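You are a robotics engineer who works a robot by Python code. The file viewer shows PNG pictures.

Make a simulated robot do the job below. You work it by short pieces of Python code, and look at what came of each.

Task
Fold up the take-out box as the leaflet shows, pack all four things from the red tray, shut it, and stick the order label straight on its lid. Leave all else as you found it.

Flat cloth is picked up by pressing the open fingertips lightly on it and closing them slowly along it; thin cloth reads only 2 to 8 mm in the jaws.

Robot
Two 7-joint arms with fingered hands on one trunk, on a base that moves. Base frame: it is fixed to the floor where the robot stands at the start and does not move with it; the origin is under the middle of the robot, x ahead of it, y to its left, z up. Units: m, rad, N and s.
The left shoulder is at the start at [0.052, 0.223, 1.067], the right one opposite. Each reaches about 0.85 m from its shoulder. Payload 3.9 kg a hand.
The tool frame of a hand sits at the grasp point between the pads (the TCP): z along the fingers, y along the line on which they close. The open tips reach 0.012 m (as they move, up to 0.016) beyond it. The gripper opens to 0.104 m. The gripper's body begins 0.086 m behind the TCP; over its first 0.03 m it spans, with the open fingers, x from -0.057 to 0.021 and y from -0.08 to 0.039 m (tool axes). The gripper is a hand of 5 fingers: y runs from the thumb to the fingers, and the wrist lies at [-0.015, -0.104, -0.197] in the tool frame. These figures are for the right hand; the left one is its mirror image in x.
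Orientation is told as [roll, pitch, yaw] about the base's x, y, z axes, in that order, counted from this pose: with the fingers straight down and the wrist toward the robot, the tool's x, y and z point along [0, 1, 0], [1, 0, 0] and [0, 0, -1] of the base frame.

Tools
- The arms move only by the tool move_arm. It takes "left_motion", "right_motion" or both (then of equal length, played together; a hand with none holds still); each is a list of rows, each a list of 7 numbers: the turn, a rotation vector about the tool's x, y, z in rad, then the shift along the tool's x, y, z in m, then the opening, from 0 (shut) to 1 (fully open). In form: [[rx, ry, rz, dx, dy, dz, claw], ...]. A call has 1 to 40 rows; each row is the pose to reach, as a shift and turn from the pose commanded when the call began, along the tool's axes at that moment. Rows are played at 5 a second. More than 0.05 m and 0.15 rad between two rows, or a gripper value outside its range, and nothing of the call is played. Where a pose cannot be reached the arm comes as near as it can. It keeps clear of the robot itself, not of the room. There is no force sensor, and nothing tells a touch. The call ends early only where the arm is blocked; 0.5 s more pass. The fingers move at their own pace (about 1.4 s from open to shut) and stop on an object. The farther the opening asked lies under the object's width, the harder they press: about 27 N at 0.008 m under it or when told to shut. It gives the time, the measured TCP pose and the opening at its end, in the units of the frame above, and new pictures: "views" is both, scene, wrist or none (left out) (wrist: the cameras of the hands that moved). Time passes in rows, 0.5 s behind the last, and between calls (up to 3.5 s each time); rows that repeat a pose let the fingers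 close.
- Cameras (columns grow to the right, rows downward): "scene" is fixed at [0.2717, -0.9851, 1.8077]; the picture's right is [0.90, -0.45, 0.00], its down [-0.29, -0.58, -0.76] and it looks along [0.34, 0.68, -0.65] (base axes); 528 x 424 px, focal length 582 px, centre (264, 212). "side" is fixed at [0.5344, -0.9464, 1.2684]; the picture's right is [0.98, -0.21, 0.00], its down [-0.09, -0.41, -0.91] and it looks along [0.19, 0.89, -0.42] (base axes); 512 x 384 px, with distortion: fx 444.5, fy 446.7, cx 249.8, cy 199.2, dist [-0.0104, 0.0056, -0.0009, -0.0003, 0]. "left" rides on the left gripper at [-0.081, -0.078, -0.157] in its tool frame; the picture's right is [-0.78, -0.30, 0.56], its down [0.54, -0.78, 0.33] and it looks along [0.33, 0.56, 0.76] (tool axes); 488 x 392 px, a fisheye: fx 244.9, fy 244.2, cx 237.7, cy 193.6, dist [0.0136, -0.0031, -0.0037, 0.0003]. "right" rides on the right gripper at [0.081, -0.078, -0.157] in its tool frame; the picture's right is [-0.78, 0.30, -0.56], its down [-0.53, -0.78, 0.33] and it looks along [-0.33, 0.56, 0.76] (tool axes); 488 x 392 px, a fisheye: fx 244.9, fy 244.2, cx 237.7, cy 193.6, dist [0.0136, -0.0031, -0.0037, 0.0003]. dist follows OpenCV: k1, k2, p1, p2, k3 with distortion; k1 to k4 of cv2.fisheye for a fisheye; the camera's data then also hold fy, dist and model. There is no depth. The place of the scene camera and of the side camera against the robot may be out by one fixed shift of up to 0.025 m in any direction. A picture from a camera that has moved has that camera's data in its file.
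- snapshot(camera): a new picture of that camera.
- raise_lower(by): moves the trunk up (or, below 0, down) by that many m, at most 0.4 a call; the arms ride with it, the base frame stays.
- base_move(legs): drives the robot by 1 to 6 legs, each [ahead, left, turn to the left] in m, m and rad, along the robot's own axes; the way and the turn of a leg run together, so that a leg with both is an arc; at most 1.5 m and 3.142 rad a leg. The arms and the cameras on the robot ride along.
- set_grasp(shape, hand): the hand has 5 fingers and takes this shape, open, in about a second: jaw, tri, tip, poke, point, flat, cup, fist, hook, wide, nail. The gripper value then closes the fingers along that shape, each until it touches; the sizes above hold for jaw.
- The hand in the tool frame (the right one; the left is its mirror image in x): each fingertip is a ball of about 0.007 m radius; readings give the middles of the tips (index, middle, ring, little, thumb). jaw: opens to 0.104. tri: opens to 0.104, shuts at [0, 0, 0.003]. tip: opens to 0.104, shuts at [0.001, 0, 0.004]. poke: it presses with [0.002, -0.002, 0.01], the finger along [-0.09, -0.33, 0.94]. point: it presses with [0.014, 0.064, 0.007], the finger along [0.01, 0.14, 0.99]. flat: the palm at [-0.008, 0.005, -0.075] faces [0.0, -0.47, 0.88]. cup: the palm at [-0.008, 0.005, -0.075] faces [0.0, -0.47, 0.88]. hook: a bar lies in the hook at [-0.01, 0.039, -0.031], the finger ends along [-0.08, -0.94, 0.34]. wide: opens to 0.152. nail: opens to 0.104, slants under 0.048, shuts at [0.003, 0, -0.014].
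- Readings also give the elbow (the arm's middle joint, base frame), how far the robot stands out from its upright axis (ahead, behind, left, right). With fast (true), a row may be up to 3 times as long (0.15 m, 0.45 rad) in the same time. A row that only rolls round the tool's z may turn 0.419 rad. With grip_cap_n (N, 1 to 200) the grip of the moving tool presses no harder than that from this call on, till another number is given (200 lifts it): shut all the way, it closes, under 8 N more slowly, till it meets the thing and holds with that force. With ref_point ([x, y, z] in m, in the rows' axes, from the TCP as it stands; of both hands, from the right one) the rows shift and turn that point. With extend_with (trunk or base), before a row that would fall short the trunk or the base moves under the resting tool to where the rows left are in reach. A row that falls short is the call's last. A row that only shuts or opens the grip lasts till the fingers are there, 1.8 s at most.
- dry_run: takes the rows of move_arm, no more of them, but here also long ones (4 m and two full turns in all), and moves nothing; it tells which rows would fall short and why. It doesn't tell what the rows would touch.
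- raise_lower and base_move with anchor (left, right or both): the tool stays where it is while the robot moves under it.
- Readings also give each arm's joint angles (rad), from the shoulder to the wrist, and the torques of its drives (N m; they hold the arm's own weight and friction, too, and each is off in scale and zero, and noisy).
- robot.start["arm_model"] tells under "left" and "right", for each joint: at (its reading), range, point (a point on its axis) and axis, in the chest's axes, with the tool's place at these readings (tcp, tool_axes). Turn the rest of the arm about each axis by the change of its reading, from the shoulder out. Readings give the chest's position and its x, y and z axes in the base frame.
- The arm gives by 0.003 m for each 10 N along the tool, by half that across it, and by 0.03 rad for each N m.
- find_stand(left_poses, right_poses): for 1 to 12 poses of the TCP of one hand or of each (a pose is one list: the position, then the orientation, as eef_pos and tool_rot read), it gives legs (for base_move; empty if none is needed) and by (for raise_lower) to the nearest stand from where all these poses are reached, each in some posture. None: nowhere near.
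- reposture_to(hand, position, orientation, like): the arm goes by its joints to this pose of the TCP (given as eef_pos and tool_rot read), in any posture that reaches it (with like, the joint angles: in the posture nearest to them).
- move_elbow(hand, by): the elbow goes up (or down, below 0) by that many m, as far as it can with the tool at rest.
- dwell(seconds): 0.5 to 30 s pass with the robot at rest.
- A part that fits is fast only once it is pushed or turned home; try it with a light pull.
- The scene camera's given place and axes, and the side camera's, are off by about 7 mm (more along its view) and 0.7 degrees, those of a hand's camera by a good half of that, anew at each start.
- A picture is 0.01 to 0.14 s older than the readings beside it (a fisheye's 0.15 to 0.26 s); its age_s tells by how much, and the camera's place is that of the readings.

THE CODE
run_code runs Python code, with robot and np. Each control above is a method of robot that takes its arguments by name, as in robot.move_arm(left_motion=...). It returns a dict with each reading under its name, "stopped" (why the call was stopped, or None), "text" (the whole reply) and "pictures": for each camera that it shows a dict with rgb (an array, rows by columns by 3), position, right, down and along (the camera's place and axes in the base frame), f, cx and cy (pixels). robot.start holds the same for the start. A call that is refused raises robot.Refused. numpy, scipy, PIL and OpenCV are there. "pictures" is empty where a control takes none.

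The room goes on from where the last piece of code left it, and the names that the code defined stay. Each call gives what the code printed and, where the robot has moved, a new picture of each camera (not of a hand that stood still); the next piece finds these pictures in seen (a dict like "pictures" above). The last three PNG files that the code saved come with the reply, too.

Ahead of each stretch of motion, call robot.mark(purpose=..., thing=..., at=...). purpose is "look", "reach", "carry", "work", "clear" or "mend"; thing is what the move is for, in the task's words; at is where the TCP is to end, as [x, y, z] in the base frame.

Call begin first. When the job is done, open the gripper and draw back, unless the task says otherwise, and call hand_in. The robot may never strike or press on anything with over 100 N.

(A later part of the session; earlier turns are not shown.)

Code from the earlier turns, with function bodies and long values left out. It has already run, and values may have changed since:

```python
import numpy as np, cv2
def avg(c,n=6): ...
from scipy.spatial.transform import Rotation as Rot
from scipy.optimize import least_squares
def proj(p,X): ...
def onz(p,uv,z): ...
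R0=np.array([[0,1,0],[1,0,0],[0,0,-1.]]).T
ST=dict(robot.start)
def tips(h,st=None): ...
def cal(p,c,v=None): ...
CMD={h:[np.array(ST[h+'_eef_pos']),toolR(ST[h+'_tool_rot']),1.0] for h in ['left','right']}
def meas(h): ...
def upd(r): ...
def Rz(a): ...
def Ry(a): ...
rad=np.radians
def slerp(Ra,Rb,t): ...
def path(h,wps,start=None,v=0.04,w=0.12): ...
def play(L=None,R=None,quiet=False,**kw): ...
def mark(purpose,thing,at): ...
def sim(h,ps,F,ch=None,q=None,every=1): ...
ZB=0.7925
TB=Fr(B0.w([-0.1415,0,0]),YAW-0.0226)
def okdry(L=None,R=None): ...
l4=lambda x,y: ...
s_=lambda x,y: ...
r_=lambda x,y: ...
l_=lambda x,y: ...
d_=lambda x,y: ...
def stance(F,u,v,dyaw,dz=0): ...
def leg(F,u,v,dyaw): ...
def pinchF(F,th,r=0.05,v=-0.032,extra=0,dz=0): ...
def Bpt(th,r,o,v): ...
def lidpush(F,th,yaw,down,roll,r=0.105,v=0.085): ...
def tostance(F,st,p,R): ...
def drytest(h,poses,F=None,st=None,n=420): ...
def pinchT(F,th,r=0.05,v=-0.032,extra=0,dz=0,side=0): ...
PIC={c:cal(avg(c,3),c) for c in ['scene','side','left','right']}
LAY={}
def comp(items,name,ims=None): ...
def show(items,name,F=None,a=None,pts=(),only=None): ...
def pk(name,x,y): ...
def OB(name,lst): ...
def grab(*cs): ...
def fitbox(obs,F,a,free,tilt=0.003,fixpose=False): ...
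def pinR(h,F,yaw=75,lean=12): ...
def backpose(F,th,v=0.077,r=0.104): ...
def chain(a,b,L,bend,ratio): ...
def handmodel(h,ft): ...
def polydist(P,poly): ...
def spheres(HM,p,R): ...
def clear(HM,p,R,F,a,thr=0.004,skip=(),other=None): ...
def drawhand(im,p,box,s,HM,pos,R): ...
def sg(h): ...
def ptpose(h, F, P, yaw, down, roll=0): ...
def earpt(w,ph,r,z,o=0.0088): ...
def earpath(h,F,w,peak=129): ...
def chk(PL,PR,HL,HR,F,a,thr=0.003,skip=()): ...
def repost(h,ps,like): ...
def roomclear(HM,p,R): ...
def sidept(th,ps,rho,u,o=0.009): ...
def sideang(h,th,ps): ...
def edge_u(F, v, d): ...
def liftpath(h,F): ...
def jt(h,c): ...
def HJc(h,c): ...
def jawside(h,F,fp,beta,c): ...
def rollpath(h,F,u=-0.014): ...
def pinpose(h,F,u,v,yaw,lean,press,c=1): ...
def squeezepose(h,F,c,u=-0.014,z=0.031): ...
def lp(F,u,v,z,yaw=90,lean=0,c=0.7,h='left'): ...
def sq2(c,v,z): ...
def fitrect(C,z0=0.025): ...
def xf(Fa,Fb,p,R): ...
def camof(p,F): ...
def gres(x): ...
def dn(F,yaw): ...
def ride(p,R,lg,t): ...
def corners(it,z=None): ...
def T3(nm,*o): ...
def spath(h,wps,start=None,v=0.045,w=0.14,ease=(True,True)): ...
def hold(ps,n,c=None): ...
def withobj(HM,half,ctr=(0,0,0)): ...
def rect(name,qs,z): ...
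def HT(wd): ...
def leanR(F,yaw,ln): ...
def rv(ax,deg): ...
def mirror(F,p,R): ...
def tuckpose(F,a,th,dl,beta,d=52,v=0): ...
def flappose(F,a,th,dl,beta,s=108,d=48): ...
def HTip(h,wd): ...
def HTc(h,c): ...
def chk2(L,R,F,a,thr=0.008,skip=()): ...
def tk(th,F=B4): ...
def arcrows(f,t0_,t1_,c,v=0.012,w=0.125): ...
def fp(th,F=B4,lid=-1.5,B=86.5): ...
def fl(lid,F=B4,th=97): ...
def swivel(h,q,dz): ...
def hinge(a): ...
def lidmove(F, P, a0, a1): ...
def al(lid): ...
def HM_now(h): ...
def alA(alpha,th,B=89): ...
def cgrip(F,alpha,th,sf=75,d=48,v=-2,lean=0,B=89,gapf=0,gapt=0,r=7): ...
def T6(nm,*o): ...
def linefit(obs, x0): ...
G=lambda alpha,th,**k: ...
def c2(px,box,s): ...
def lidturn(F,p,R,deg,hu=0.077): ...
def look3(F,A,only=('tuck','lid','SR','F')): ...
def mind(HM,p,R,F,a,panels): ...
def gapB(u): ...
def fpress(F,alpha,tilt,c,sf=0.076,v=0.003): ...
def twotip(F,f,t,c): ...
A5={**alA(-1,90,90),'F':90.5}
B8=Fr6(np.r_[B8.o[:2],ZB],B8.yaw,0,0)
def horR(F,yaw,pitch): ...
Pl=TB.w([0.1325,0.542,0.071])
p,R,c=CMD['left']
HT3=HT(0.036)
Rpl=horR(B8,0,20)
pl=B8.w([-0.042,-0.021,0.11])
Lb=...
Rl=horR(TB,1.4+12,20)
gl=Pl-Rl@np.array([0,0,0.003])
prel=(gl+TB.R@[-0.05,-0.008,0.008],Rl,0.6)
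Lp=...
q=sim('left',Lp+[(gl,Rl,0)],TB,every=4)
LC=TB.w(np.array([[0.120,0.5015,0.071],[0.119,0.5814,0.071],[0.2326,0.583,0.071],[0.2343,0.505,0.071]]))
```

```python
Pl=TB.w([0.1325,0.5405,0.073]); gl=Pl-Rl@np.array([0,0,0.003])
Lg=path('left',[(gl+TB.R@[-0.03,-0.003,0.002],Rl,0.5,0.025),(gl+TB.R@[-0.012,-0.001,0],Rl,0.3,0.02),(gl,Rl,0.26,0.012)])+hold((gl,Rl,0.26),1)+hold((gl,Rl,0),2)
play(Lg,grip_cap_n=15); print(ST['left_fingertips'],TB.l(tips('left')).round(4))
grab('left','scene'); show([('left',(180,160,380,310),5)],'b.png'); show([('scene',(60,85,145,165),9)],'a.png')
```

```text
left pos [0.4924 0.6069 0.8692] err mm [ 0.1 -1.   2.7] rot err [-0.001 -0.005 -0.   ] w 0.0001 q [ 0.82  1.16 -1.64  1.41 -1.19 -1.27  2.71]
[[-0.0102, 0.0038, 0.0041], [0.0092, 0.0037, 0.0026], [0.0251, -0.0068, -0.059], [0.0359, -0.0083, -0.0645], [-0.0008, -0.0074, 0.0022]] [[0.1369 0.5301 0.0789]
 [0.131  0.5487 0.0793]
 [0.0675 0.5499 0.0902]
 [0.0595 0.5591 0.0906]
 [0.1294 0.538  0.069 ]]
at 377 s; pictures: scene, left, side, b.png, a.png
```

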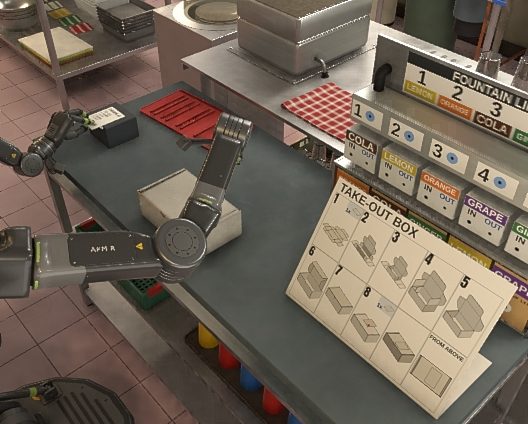

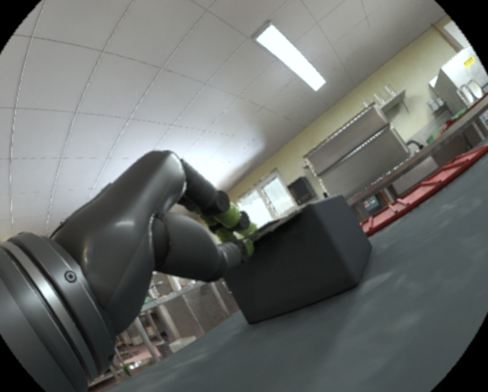

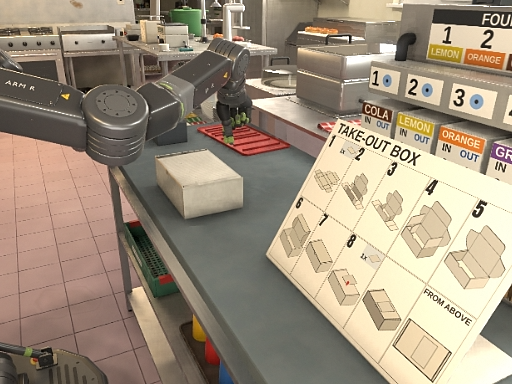

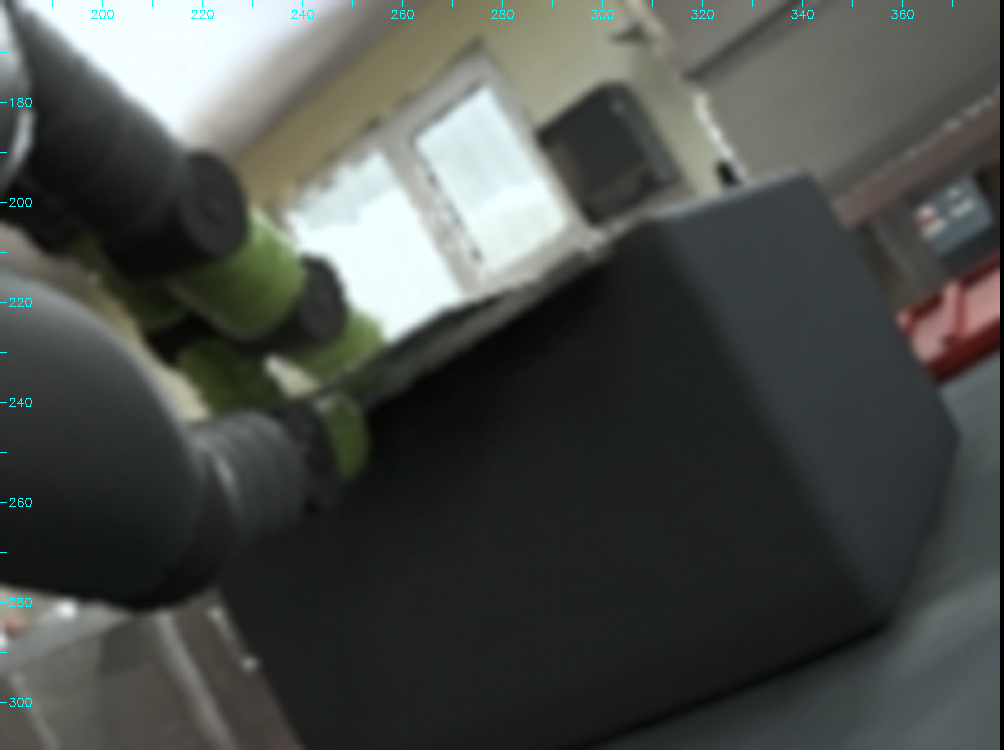

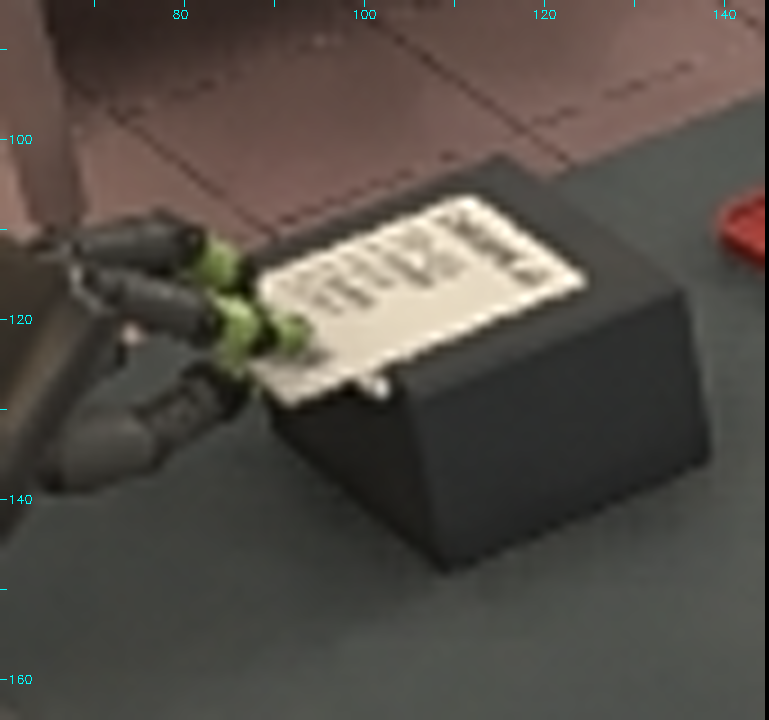

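```python
Lp=path('left',[(gl+TB.R@[0,0,0.008],Rl,0,0.008),(gl+TB.R@[-0.004,0,0.03],Rl,0,0.012),(gl+TB.R@[-0.015,0,0.065],Rl,0,0.02)])
mark('carry','order label',B8.w([-0.045,-0.021,0.105])); play(Lp); print(ST['left_fingertips'])
grab('left','scene'); show([('left',(180,160,400,330),5)],'b.png'); show([('scene',(55,70,145,165),9)],'a.png')
```

```text
left pos [0.4775 0.605  0.9305] err mm [-0.3  0.9 -1. ] rot err [-0.001  0.001  0.   ] w 0.0001 q [ 0.86  1.33 -1.59  1.66 -1.15 -1.2   2.6 ]
[[-0.0065, 0.0026, 0.0043], [0.0078, 0.004, 0.0037], [0.0259, -0.0047, -0.0645], [0.0371, -0.0063, -0.0704], [0.0002, -0.0072, 0.0022]]
at 379 s; pictures: scene, left, side, b.png, a.png
```

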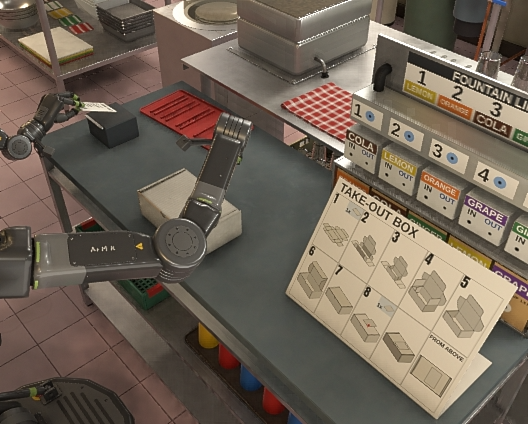

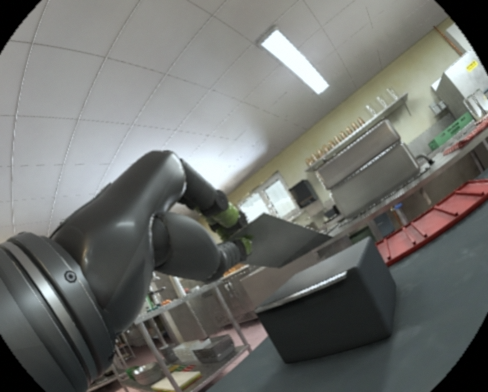

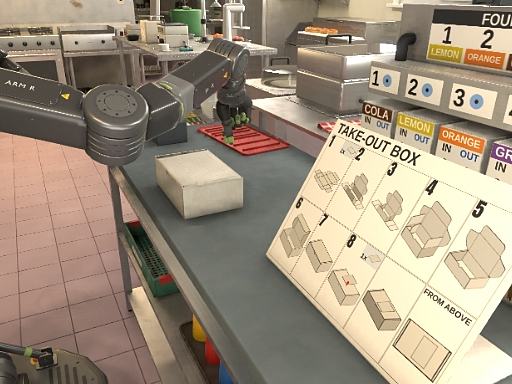

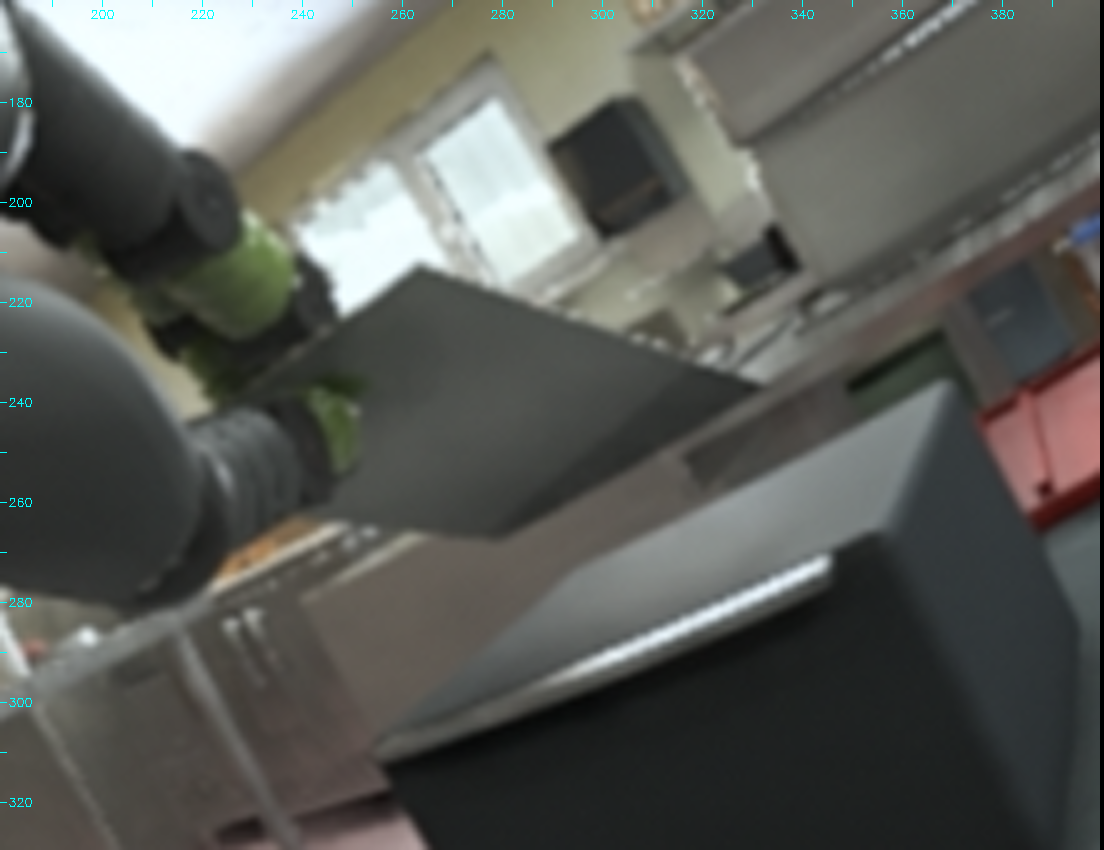

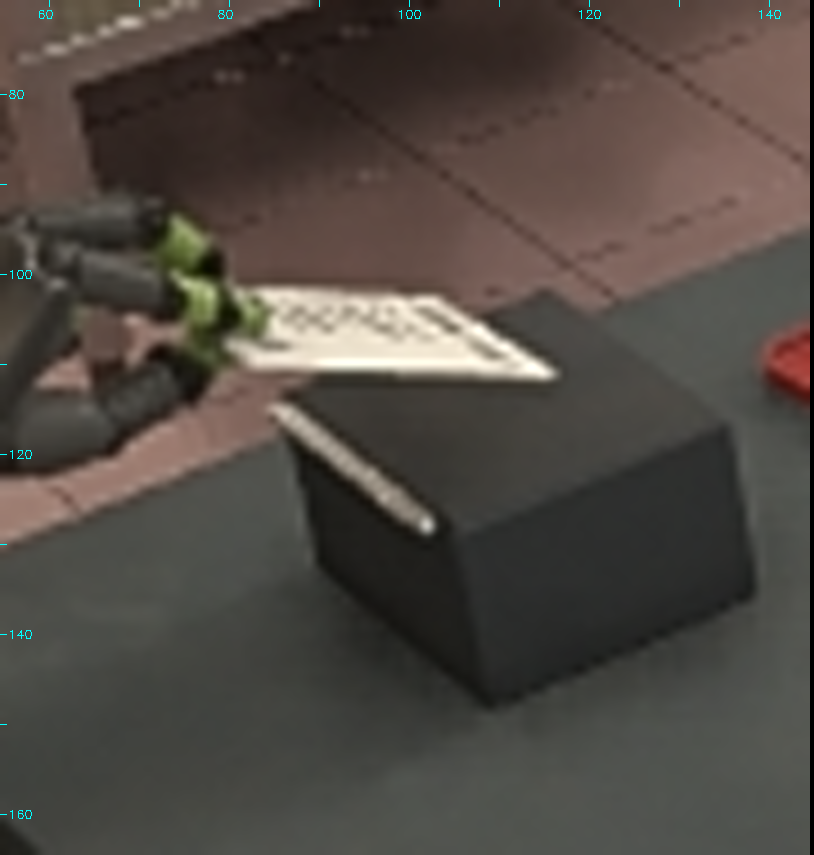

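```python
LL,LW=0.115,0.078
LCO={'NR':[-LL/2,-LW/2,0],'NL':[-LL/2,LW/2,0],'FR':[LL/2,-LW/2,0],'FL':[LL/2,LW/2,0]}
def fitlabel(pobs,eobs,c0,R0_,size=False,pin=None):
    def mk(x): return c0+x[:3],Rot.from_rotvec(x[3:6]).as_matrix()@R0_,np.array([1+x[6],1+x[7],1])
    def res(x):
        c,R,s=mk(x); r=[]
        for k,(p,uv) in pobs: r+=list(proj(p,c+R@(s*LCO[k]))-uv)
        for (k1,k2),(p,uv) in eobs:
            t=np.linspace(0,1,200)[:,None]; P=proj(p,c+((1-t)*(s*LCO[k1])+t*(s*LCO[k2]))@R.T); i=min(max(np.linalg.norm(P-uv,axis=1).argmin(),1),198); d=P[i+1]-P[i-1]; d/=np.linalg.norm(d); e=uv-P[i]; r.append(d[0]*e[1]-d[1]*e[0])
        if pin is not None: r.append((pin-c)@R[:,2]/0.0015)
        return np.r_[r,x[6:]/(0.03 if size else 1e-4)]
    s=least_squares(res,np.zeros(8),x_scale=[.01]*3+[.1]*3+[.01]*2,loss='soft_l1',f_scale=1.5); c,R,sc=mk(s.x); print('res',s.fun.round(1),'size',(sc[:2]*[LL,LW]).round(4)); return c,R
def ypr(F,R): return Rot.from_matrix(F.R.T@R).as_euler('ZYX',degrees=True).round(1)
tp=tips('left'); pin=((tp[0]+tp[1])/2+tp[4])/2
cL,RL=fitlabel([('NR',pk('b.png',419,265)),('FR',pk('b.png',764,386)),('FL',pk('b.png',497,541)),('FR',pk('a.png',558,377)),('FL',pk('a.png',436,298))],[(('NR','NL'),pk('b.png',260,383)),(('NL','FL'),pk('b.png',340,520)),(('NR','FR'),pk('a.png',270,367)),(('NL','FL'),pk('a.png',260,288))],TB.w([0.16,0.54,0.12]),TB.R@Ry(rad(22)),size=True,pin=pin)
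print(TB.l(cL).round(4),ypr(TB,RL),'pinch in label',((pin-cL)@RL).round(4))
pm,Rm=meas('left'); cH=(cL-pm)@Rm; RH=Rm.T@RL
def labelpose(F,tilt,lift=0,du=0,dv=0):
    R=F.R@Ry(rad(tilt)); far=F.w([LL/2+0.002+du,-0.021+dv,0.0762+lift]); c=far-R@[LL/2,0,0]; Rh=R@RH.T; return c-Rh@cH,Rh
for tilt in (16,20,24):
    p_,R_=labelpose(B8,tilt); print(tilt,B8.l(p_).round(3),clear(HM_now('left'),p_,R_,B8,A5,0.012))
```

```text
res [ 0.1  0.2  0.2 -0.1 -0.3 -0.3  0.2  0.1  0.5  0.1 -0.4 -0.6  0.  -0.2
 -0.1 -0.4 -0.5] size [0.1137 0.0767]
[0.1569 0.5427 0.1174] [ 1.  24.1 -1.8] pinch in label [-0.0438 -0.0003 -0.0002]
16 [-0.04  -0.022  0.106] {'F:thumbP': 6, 'F:thumbM': -5, 'F:thumbT': 4, 'lid:thumbP': 10, 'lid:thumbM': -1, 'lid:thumbT': 1, 'tuck:thumbP': 10, 'tuck:thumbM': -1, 'tuck:thumbT': 3}
20 [-0.038 -0.022  0.113] {'F:thumbP': 10, 'F:thumbM': 4, 'F:thumbT': 10, 'lid:thumbM': 8, 'lid:thumbT': 9, 'tuck:thumbM': 8, 'tuck:thumbT': 11}
24 [-0.035 -0.022  0.12 ] {}
at 379 s; pictures: none, as the robot has not moved
```

```python
LL,LW=0.114,0.077
LCO={'NR':[-LL/2,-LW/2,0],'NL':[-LL/2,LW/2,0],'FR':[LL/2,-LW/2,0],'FL':[LL/2,LW/2,0]}
ph,Rh=labelpose(B8,22,lift=0.012)
Lc=spath('left',[(TB.w([0.105,0.45,0.158]),slerp(Rl,Rh,0.2),0),(B8.w([-0.035,0.15,0.16]),Rh,0),(B8.w([-0.036,0.01,0.148]),Rh,0),(ph,Rh,0)],v=0.04)
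HLb=handmodel('left',ST['left_fingertips']); HLb=(np.vstack([HLb[0]]+[np.r_[cH+RH@LCO[k],0.0] for k in LCO]),HLb[1]+['label']*4)
HR=HM_now('right')
for i,(p_,R_,c_) in enumerate(Lc):
    k=clear(HLb,p_,R_,B8,A5,0.013,other=(HR,*CMD['right'][:2])); rd=roomclear(HLb,p_,R_)[1]
    if k or rd<0.015: print(i,k,rd)
print(len(Lc))
if okdry(Lc):
    play(Lc); grab(); show([('right',(20,70,260,330),4)],'a.png'); show([('left',(180,160,420,360),4)],'b.png'); show([('scene',(125,160,250,270),6),('side',(140,130,250,225),6)],'c.png')
```

```text
15 {'lid:label': 10} 0.424
16
left pos [0.5953 0.0911 0.9205] err mm [-0.1 -1.6 -0.6] rot err [-0.003 -0.004 -0.005] w 0.0001 q [ 0.83  0.11 -1.61  1.51 -1.09 -1.73  1.66]
at 387 s; pictures: scene, left, side, a.png, b.png, c.png
```

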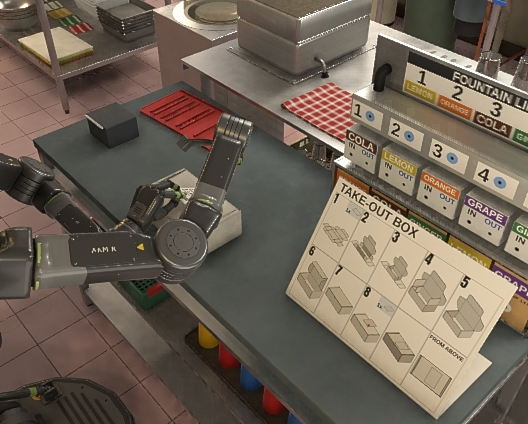

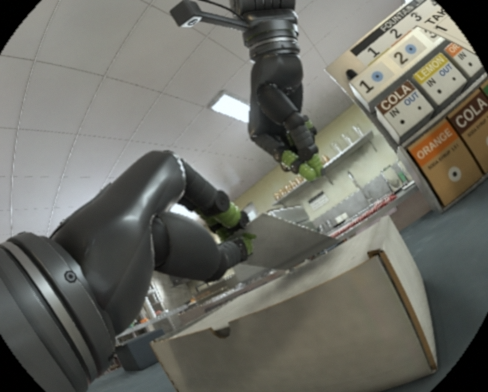

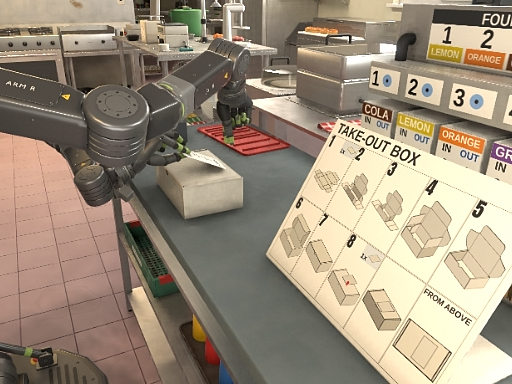

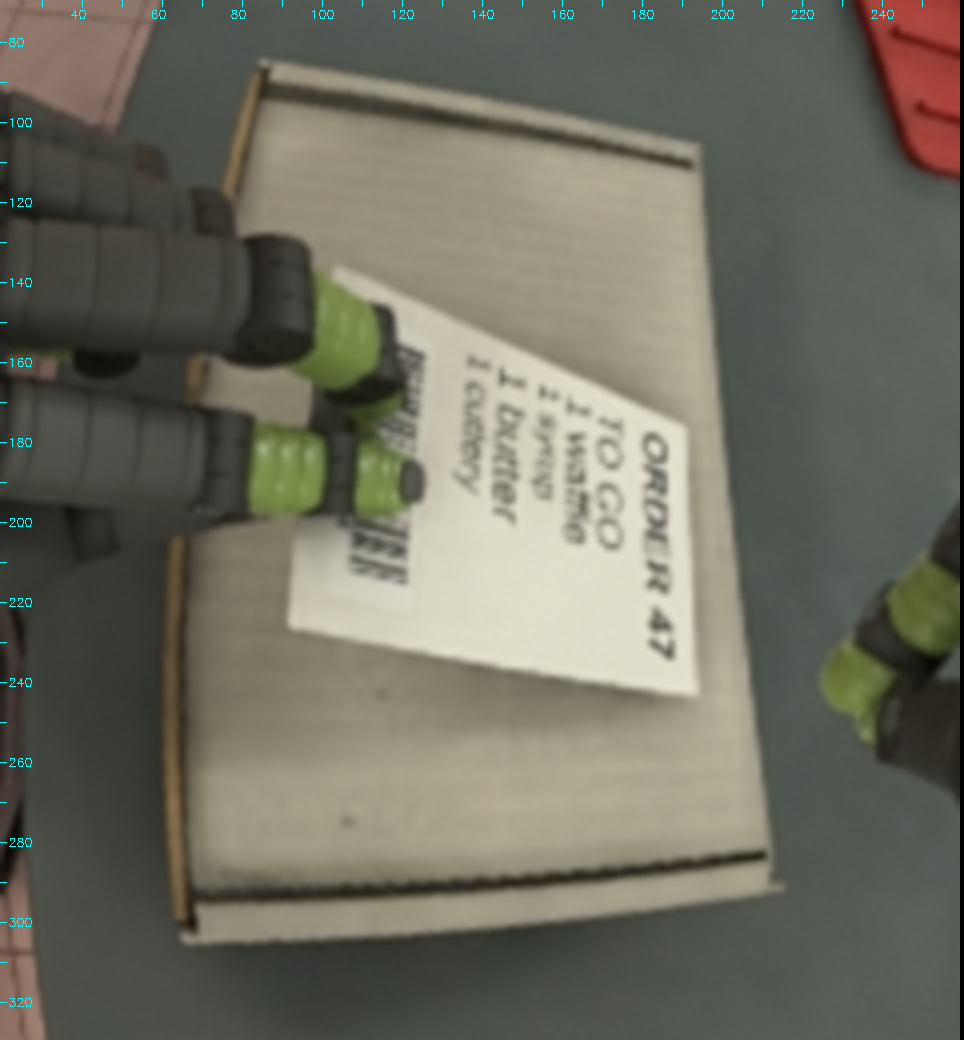

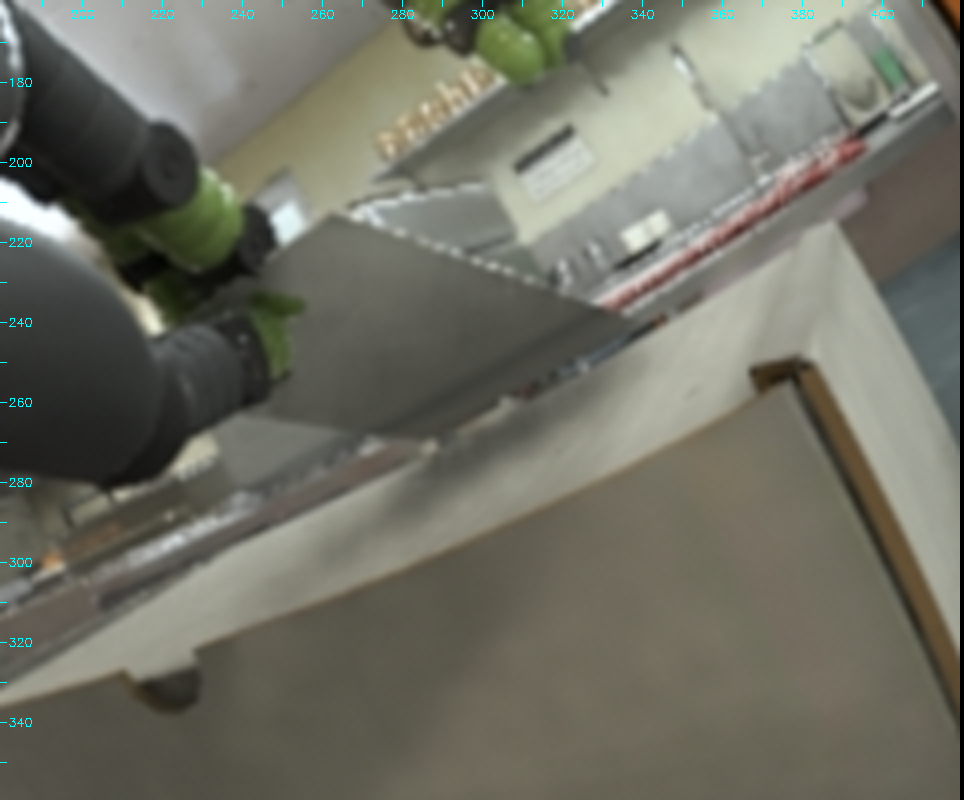

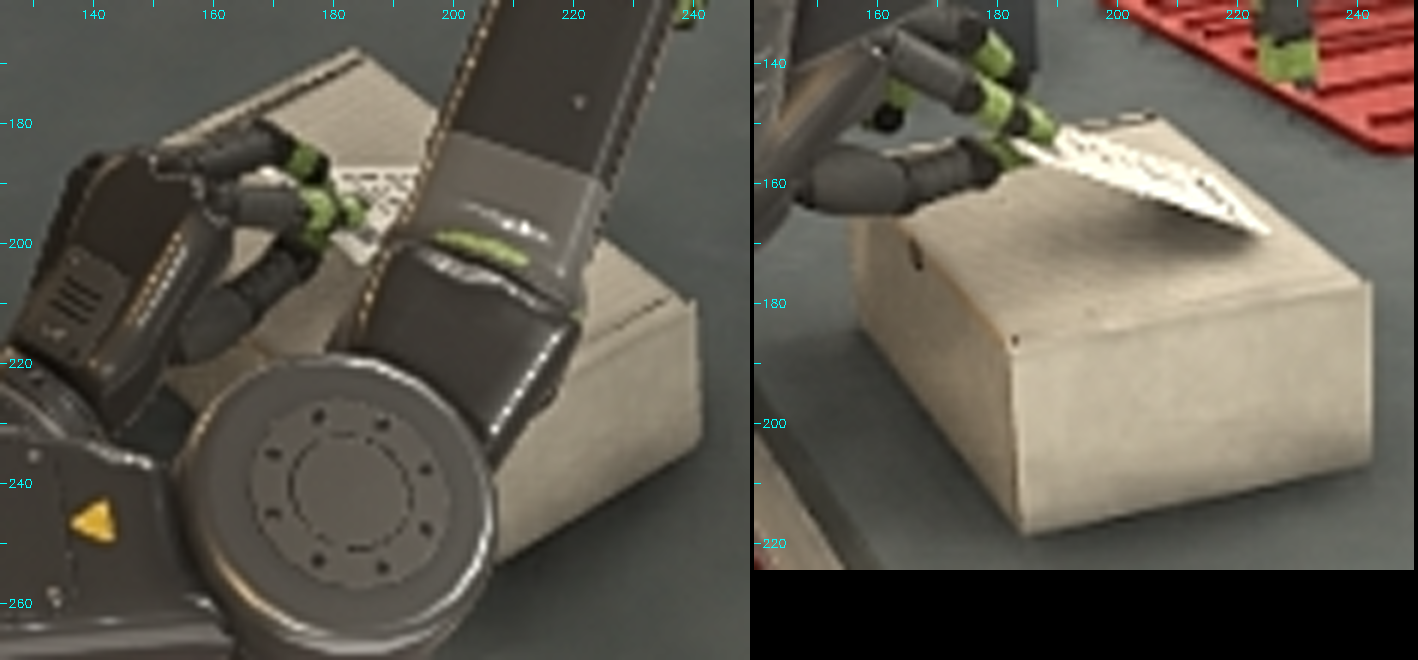

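```python
for k,v in LAY.items():
    try: print(k,[(x0,x1,box,s) for x0,x1,p,box,s in v])
    except Exception as e: print(k,e)
pm,Rm=meas('left')[:2]
print(pm,CMD['left'][0])
c0=pm+Rm@cH; R0_=Rm@RH
print(B8.l(c0),ypr(B8,R0_))
pobs=[('NL',pk('a.png',333,265)),('FL',pk('a.png',686,426)),('FR',pk('a.png',699,696)),('NR',pk('a.png',287,628)),('NR',pk('b.png',332,212)),('FR',pk('b.png',628,318)),('FR',pk('c.png',1272,236))]
cL,RL=fitlabel(pobs,[],c0,R0_)
print(B8.l(cL),ypr(B8,RL))
for k in LCO: print(k,B8.l(cL+RL@np.array(LCO[k])).round(4))
grab()
show([('right',(0,0,488,392),2.5)],'a.png')
show([('left',(0,0,488,392),2.5)],'b.png')
show([('scene',(0,0,528,424),1.5),('side',(0,0,512,384),1.5)],'c.png')
```

```text
a.png [(0, 960, (20, 70, 260, 330), 4)]
b.png [(0, 960, (180, 160, 420, 360), 4)]
l [(0, 488, (0, 0, 488, 392), 1)]
c.png [(0, 750, (125, 160, 250, 270), 6), (754, 1414, (140, 130, 250, 225), 6)]
[0.5953 0.0911 0.9205] [0.59535734 0.09266076 0.92106457]
[ 0.0057669  -0.02277862  0.10911605] [-0.4 21.8 -0.2]
res [-0.2 -0.5 -0.4 -0.6 -0.3 -0.5 -0.2 -1.1  1.3 -0.1  4.  -1.   0.2 -0.2
  0.  -0. ] size [0.114 0.077]
[ 0.0048031  -0.02542377  0.10601966] [-3.6 24.4 -1.3]
NR [-0.0491 -0.0606  0.1303]
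NL [-0.0449  0.0163  0.1287]
FR [ 0.0545 -0.0671  0.0833]
FL [0.0587 0.0097 0.0817]
at 390 s; pictures: a.png, b.png, c.png
```

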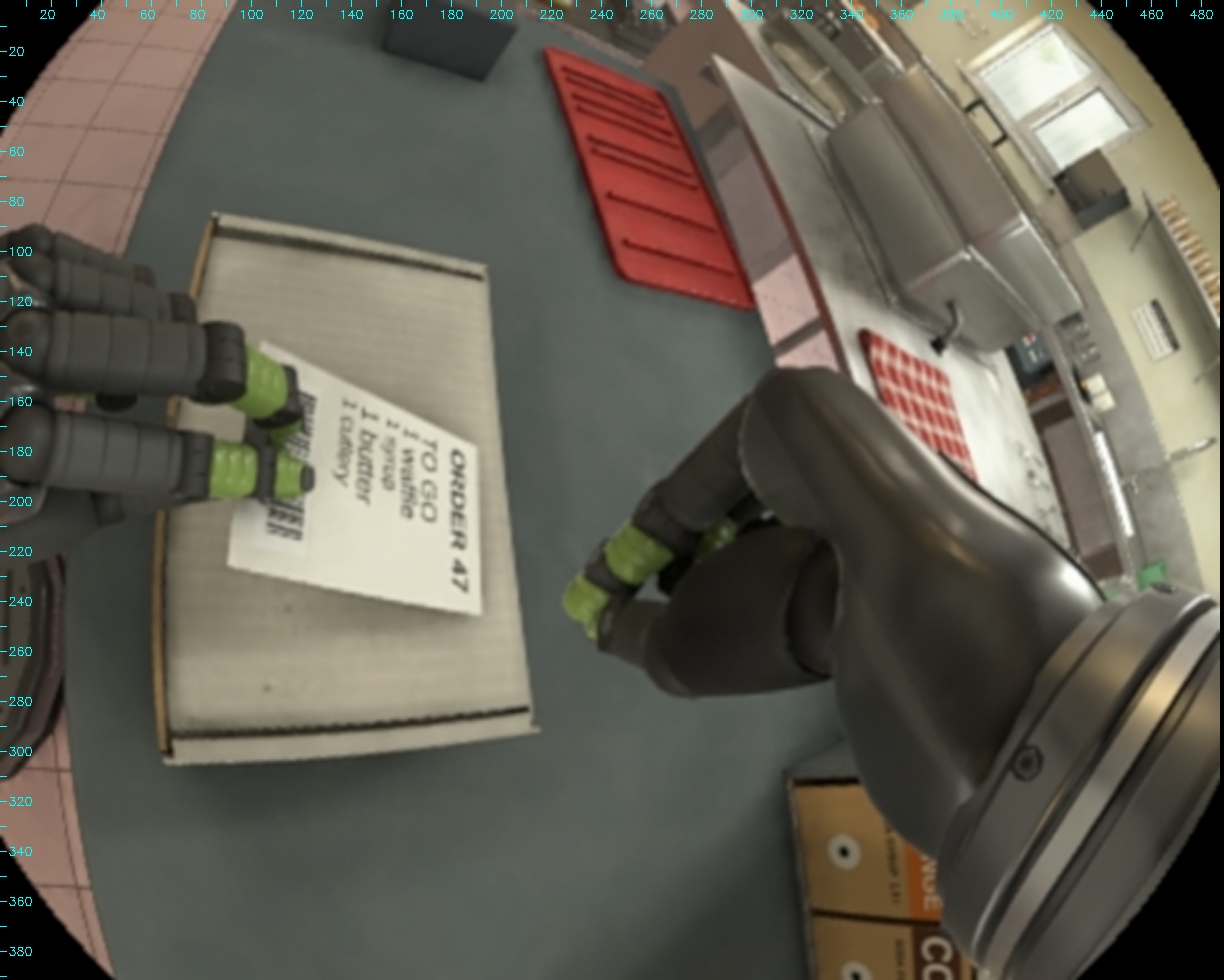

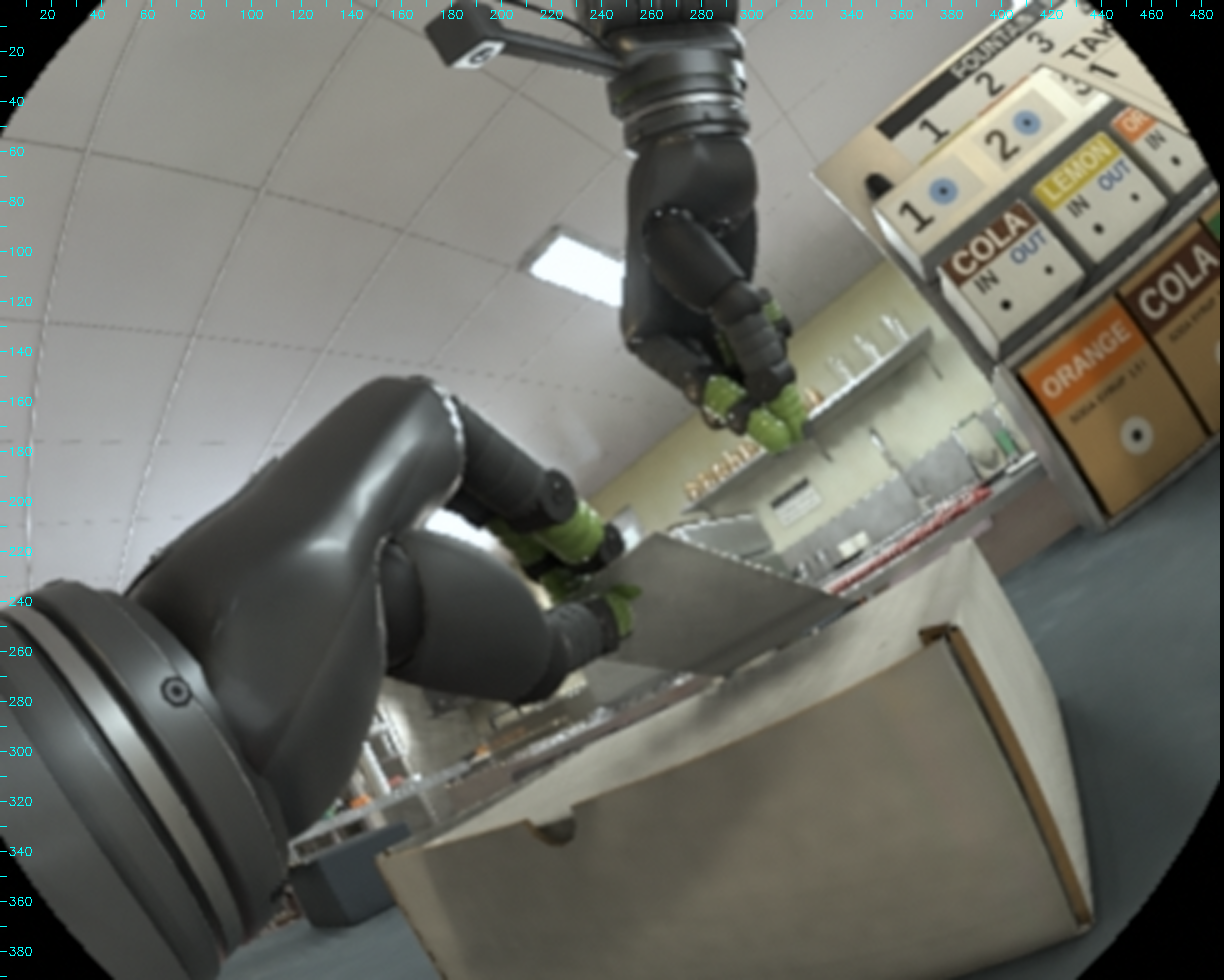

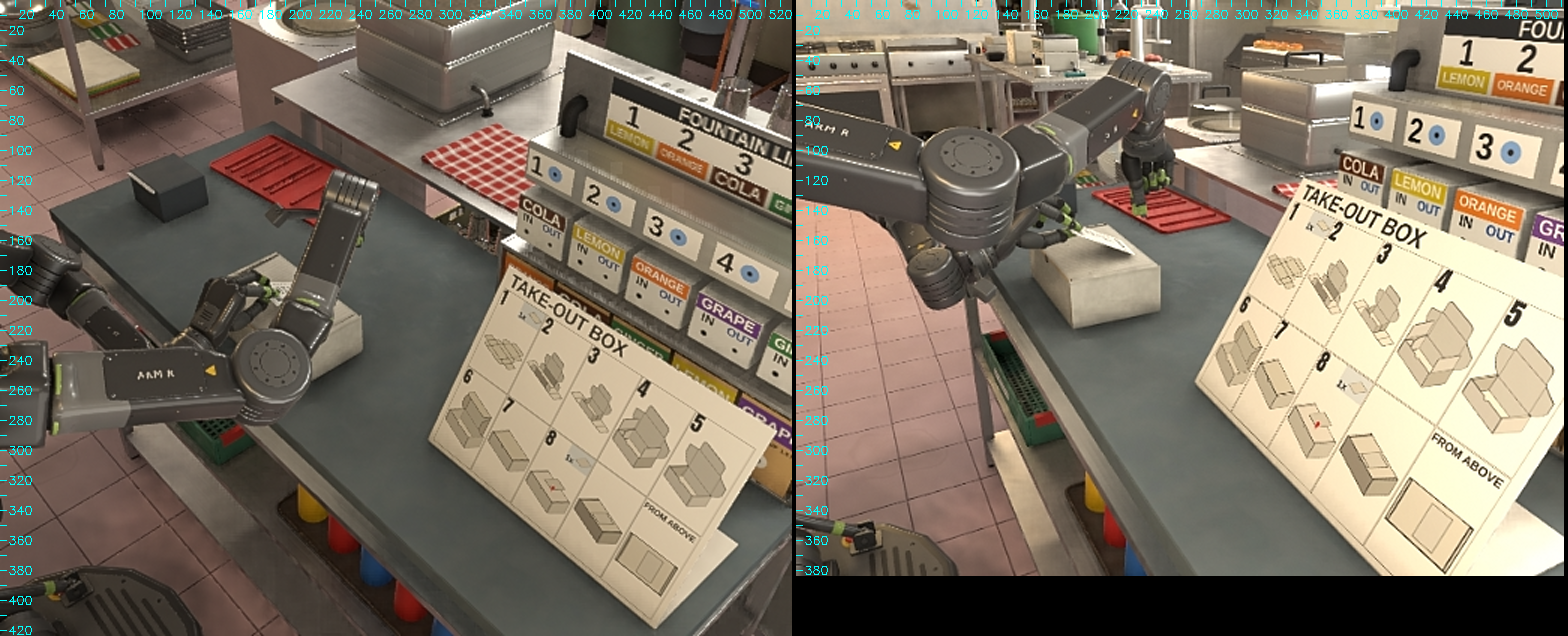

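```python
show([('right',(50,75,230,320),5)],'a.png')
show([('left',(215,195,360,290),8)],'b.png')
show([('side',(145,130,255,225),10)],'c.png')
```

```text
at 390 s; pictures: a.png, b.png, c.png
```

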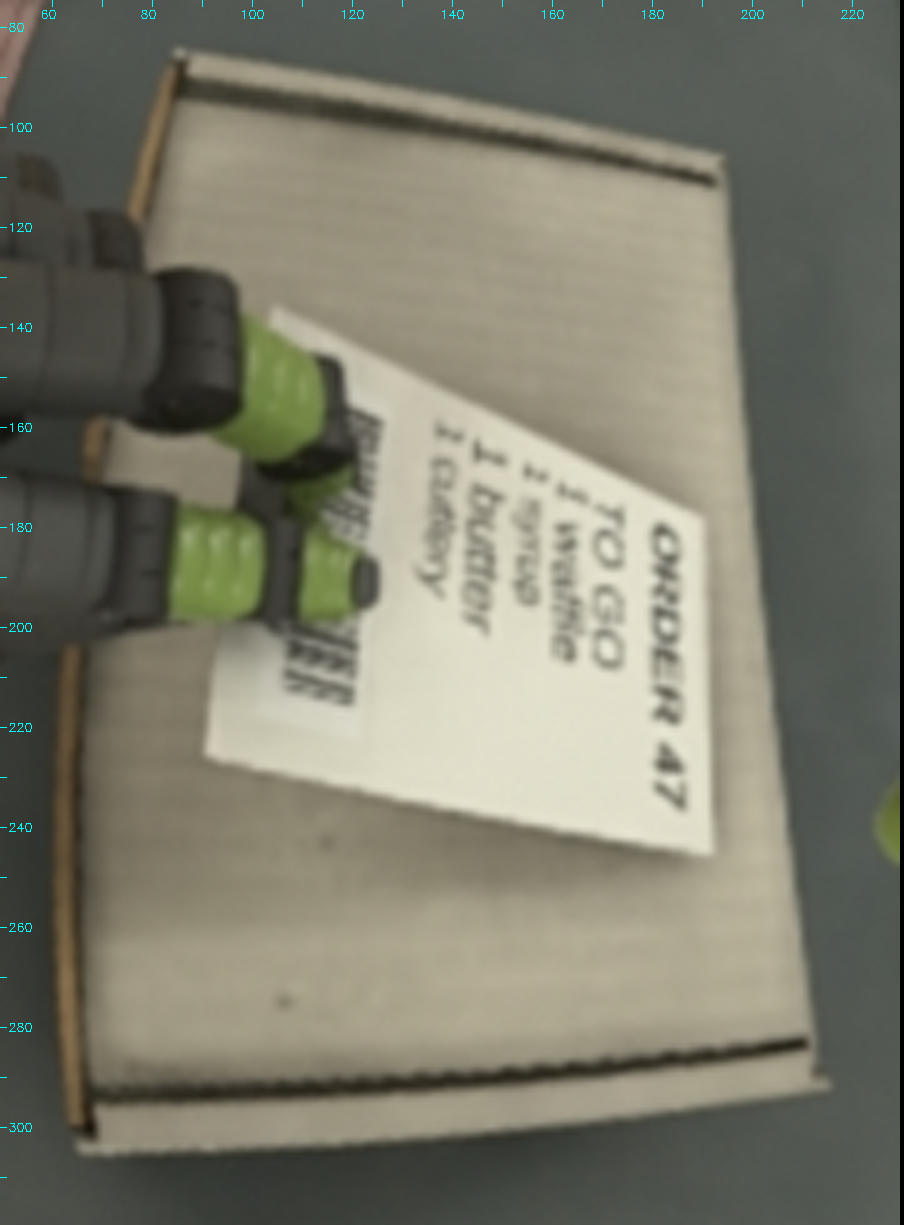

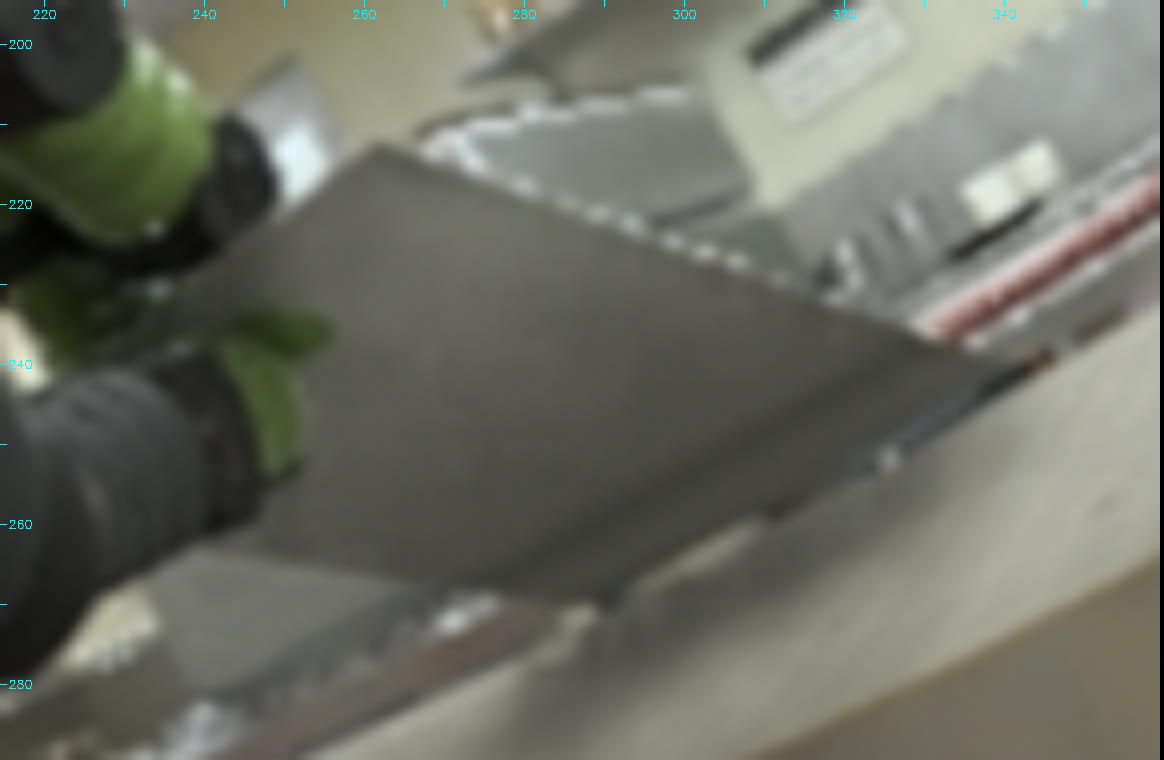

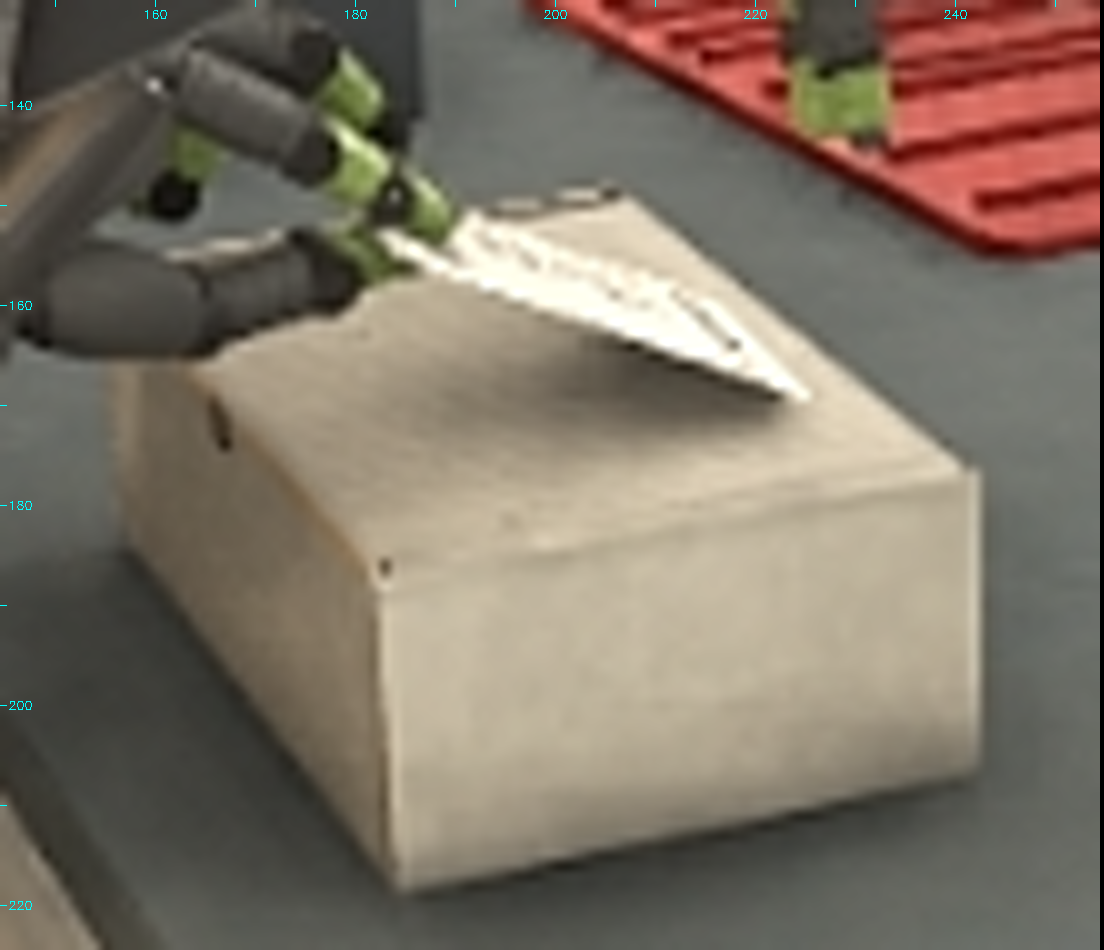

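```python
pobs=[('NL',pk('a.png',272,305)),('FL',pk('a.png',704,516)),('FR',pk('a.png',714,855)),('NR',pk('a.png',204,755)),('NR',pk('b.png',381,142)),('FR',pk('b.png',1000,358)),('FL',pk('b.png',605,607)),('FR',pk('c.png',811,399)),('NR',pk('c.png',378,229))]
for sel,nm in [(pobs,'all'),(pobs[:4],'right'),(pobs[:7],'right+left'),(pobs[:4]+pobs[7:],'right+side')]:
    for size in (False,True):
        cL,RL=fitlabel(sel,[],c0,R0_,size=size)
        print(nm,size,B8.l(cL).round(4),ypr(B8,RL))
def oz(nm,x,y,z): return B8.l(onz(*pk(nm,x,y),ZB+z))
def ang(a,b): d=b-a; return round(np.degrees(np.arctan2(d[1],d[0])),2)
for z in (0.077,0.079):
    h0,h1=oz('a.png',724,190,z),oz('a.png',812,1040,z); print('hinge',h0.round(4),h1.round(4),ang(h1,h0))
    f0,f1=oz('a.png',170,66,z),oz('a.png',68,1125,z); print('front',f0.round(4),f1.round(4),ang(f1,f0))
    l0,l1=oz('a.png',178,48,z),oz('a.png',724,156,z); print('left',l0.round(4),l1.round(4),ang(l0,l1))
    r0,r1=oz('a.png',80,1153,z),oz('a.png',830,1088,z); print('right',r0.round(4),r1.round(4),ang(r0,r1))
g0,g1=oz('a.png',190,92,0.072),oz('a.png',715,184,0.077); print('lid left',g0.round(4),g1.round(4),ang(g0,g1))
g0,g1=oz('a.png',95,1094,0.072),oz('a.png',805,1040,0.077); print('lid right',g0.round(4),g1.round(4),ang(g0,g1))
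```

```text
res [-0.2 -0.4 -0.3  0.2 -0.1 -0.2  0.  -0.9  0.3 -0.2  3.1 -0.9 -1.8  0.1
  0.1  0.1  1.2  3.   0.  -0. ] size [0.114 0.077]
all False [ 0.0045 -0.0263  0.1054] [-5.1 25.4 -1.9]
res [-0.3 -0.  -0.2  0.5 -0.1 -0.6  0.  -1.1  0.1 -0.3  2.9 -0.4 -1.5 -0.2
  0.2  0.2  1.2  2.9  0.1 -0.4] size [0.1144 0.076 ]
all True [ 0.0045 -0.0265  0.1056] [-4.9 25.6 -1.4]
res [-0.1 -0.   0.1  0.1 -0.  -0.1  0.1  0.  -0.   0. ] size [0.114 0.077]
right False [ 0.0046 -0.0266  0.1053] [-4.9 25.3 -1.1]
res [-0.1 -0.   0.1  0.  -0.  -0.   0.  -0.  -0.1  0.1] size [0.1138 0.0771]
right True [ 0.0046 -0.0266  0.1053] [-4.9 25.1 -1.2]
res [-0.1 -0.3 -0.3  0.2 -0.1 -0.2  0.1 -0.8  0.6  0.1  3.2 -0.7 -1.7  0.1
  0.  -0. ] size [0.114 0.077]
right+left False [ 0.0045 -0.0264  0.1053] [-5.1 25.4 -1.8]
res [-0.3  0.  -0.1  0.5 -0.  -0.5  0.1 -0.9  0.4 -0.1  3.1 -0.3 -1.5 -0.2
  0.1 -0.4] size [0.1144 0.0762]
right+left True [ 0.0046 -0.0265  0.1054] [-4.9 25.5 -1.4]
res [-0.3 -1.1 -0.3  0.2  0.2  0.4  0.1  0.   0.1 -0.4  1.3  1.9 -0.  -0. ] size [0.114 0.077]
right+side False [ 0.004  -0.0274  0.1078] [-4.9 26.1 -1.8]
res [-0.3 -0.9 -0.1  0.6  0.   0.   0.1  0.1 -0.1 -0.6  1.3  1.4  0.  -0.7] size [0.114  0.0755]
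right+side True [ 0.0038 -0.0282  0.1094] [-4.5 26.6 -0.9]
hinge [0.0724 0.1065 0.077 ] [ 0.0729 -0.1102  0.077 ] 90.13
front [-0.0762  0.1127  0.077 ] [-0.0774 -0.1162  0.077 ] 89.69
left [-0.0755  0.1189  0.077 ] [0.0731 0.1188 0.077 ] -0.06
right [-0.0757 -0.1212  0.077 ] [ 0.0756 -0.1211  0.077 ] 0.02
hinge [0.0714 0.1047 0.079 ] [ 0.0718 -0.1101  0.079 ] 90.13
front [-0.076   0.1109  0.079 ] [-0.0772 -0.1161  0.079 ] 89.69
left [-0.0753  0.1171  0.079 ] [0.0721 0.1169 0.079 ] -0.06
right [-0.0755 -0.121   0.079 ] [ 0.0745 -0.121   0.079 ] 0.02
lid left [-0.07    0.1098  0.072 ] [0.0698 0.1079 0.077 ] -0.8
lid right [-0.0723 -0.1109  0.072 ] [ 0.0712 -0.11    0.077 ] 0.38
at 390 s; pictures: none, as the robot has not moved
```

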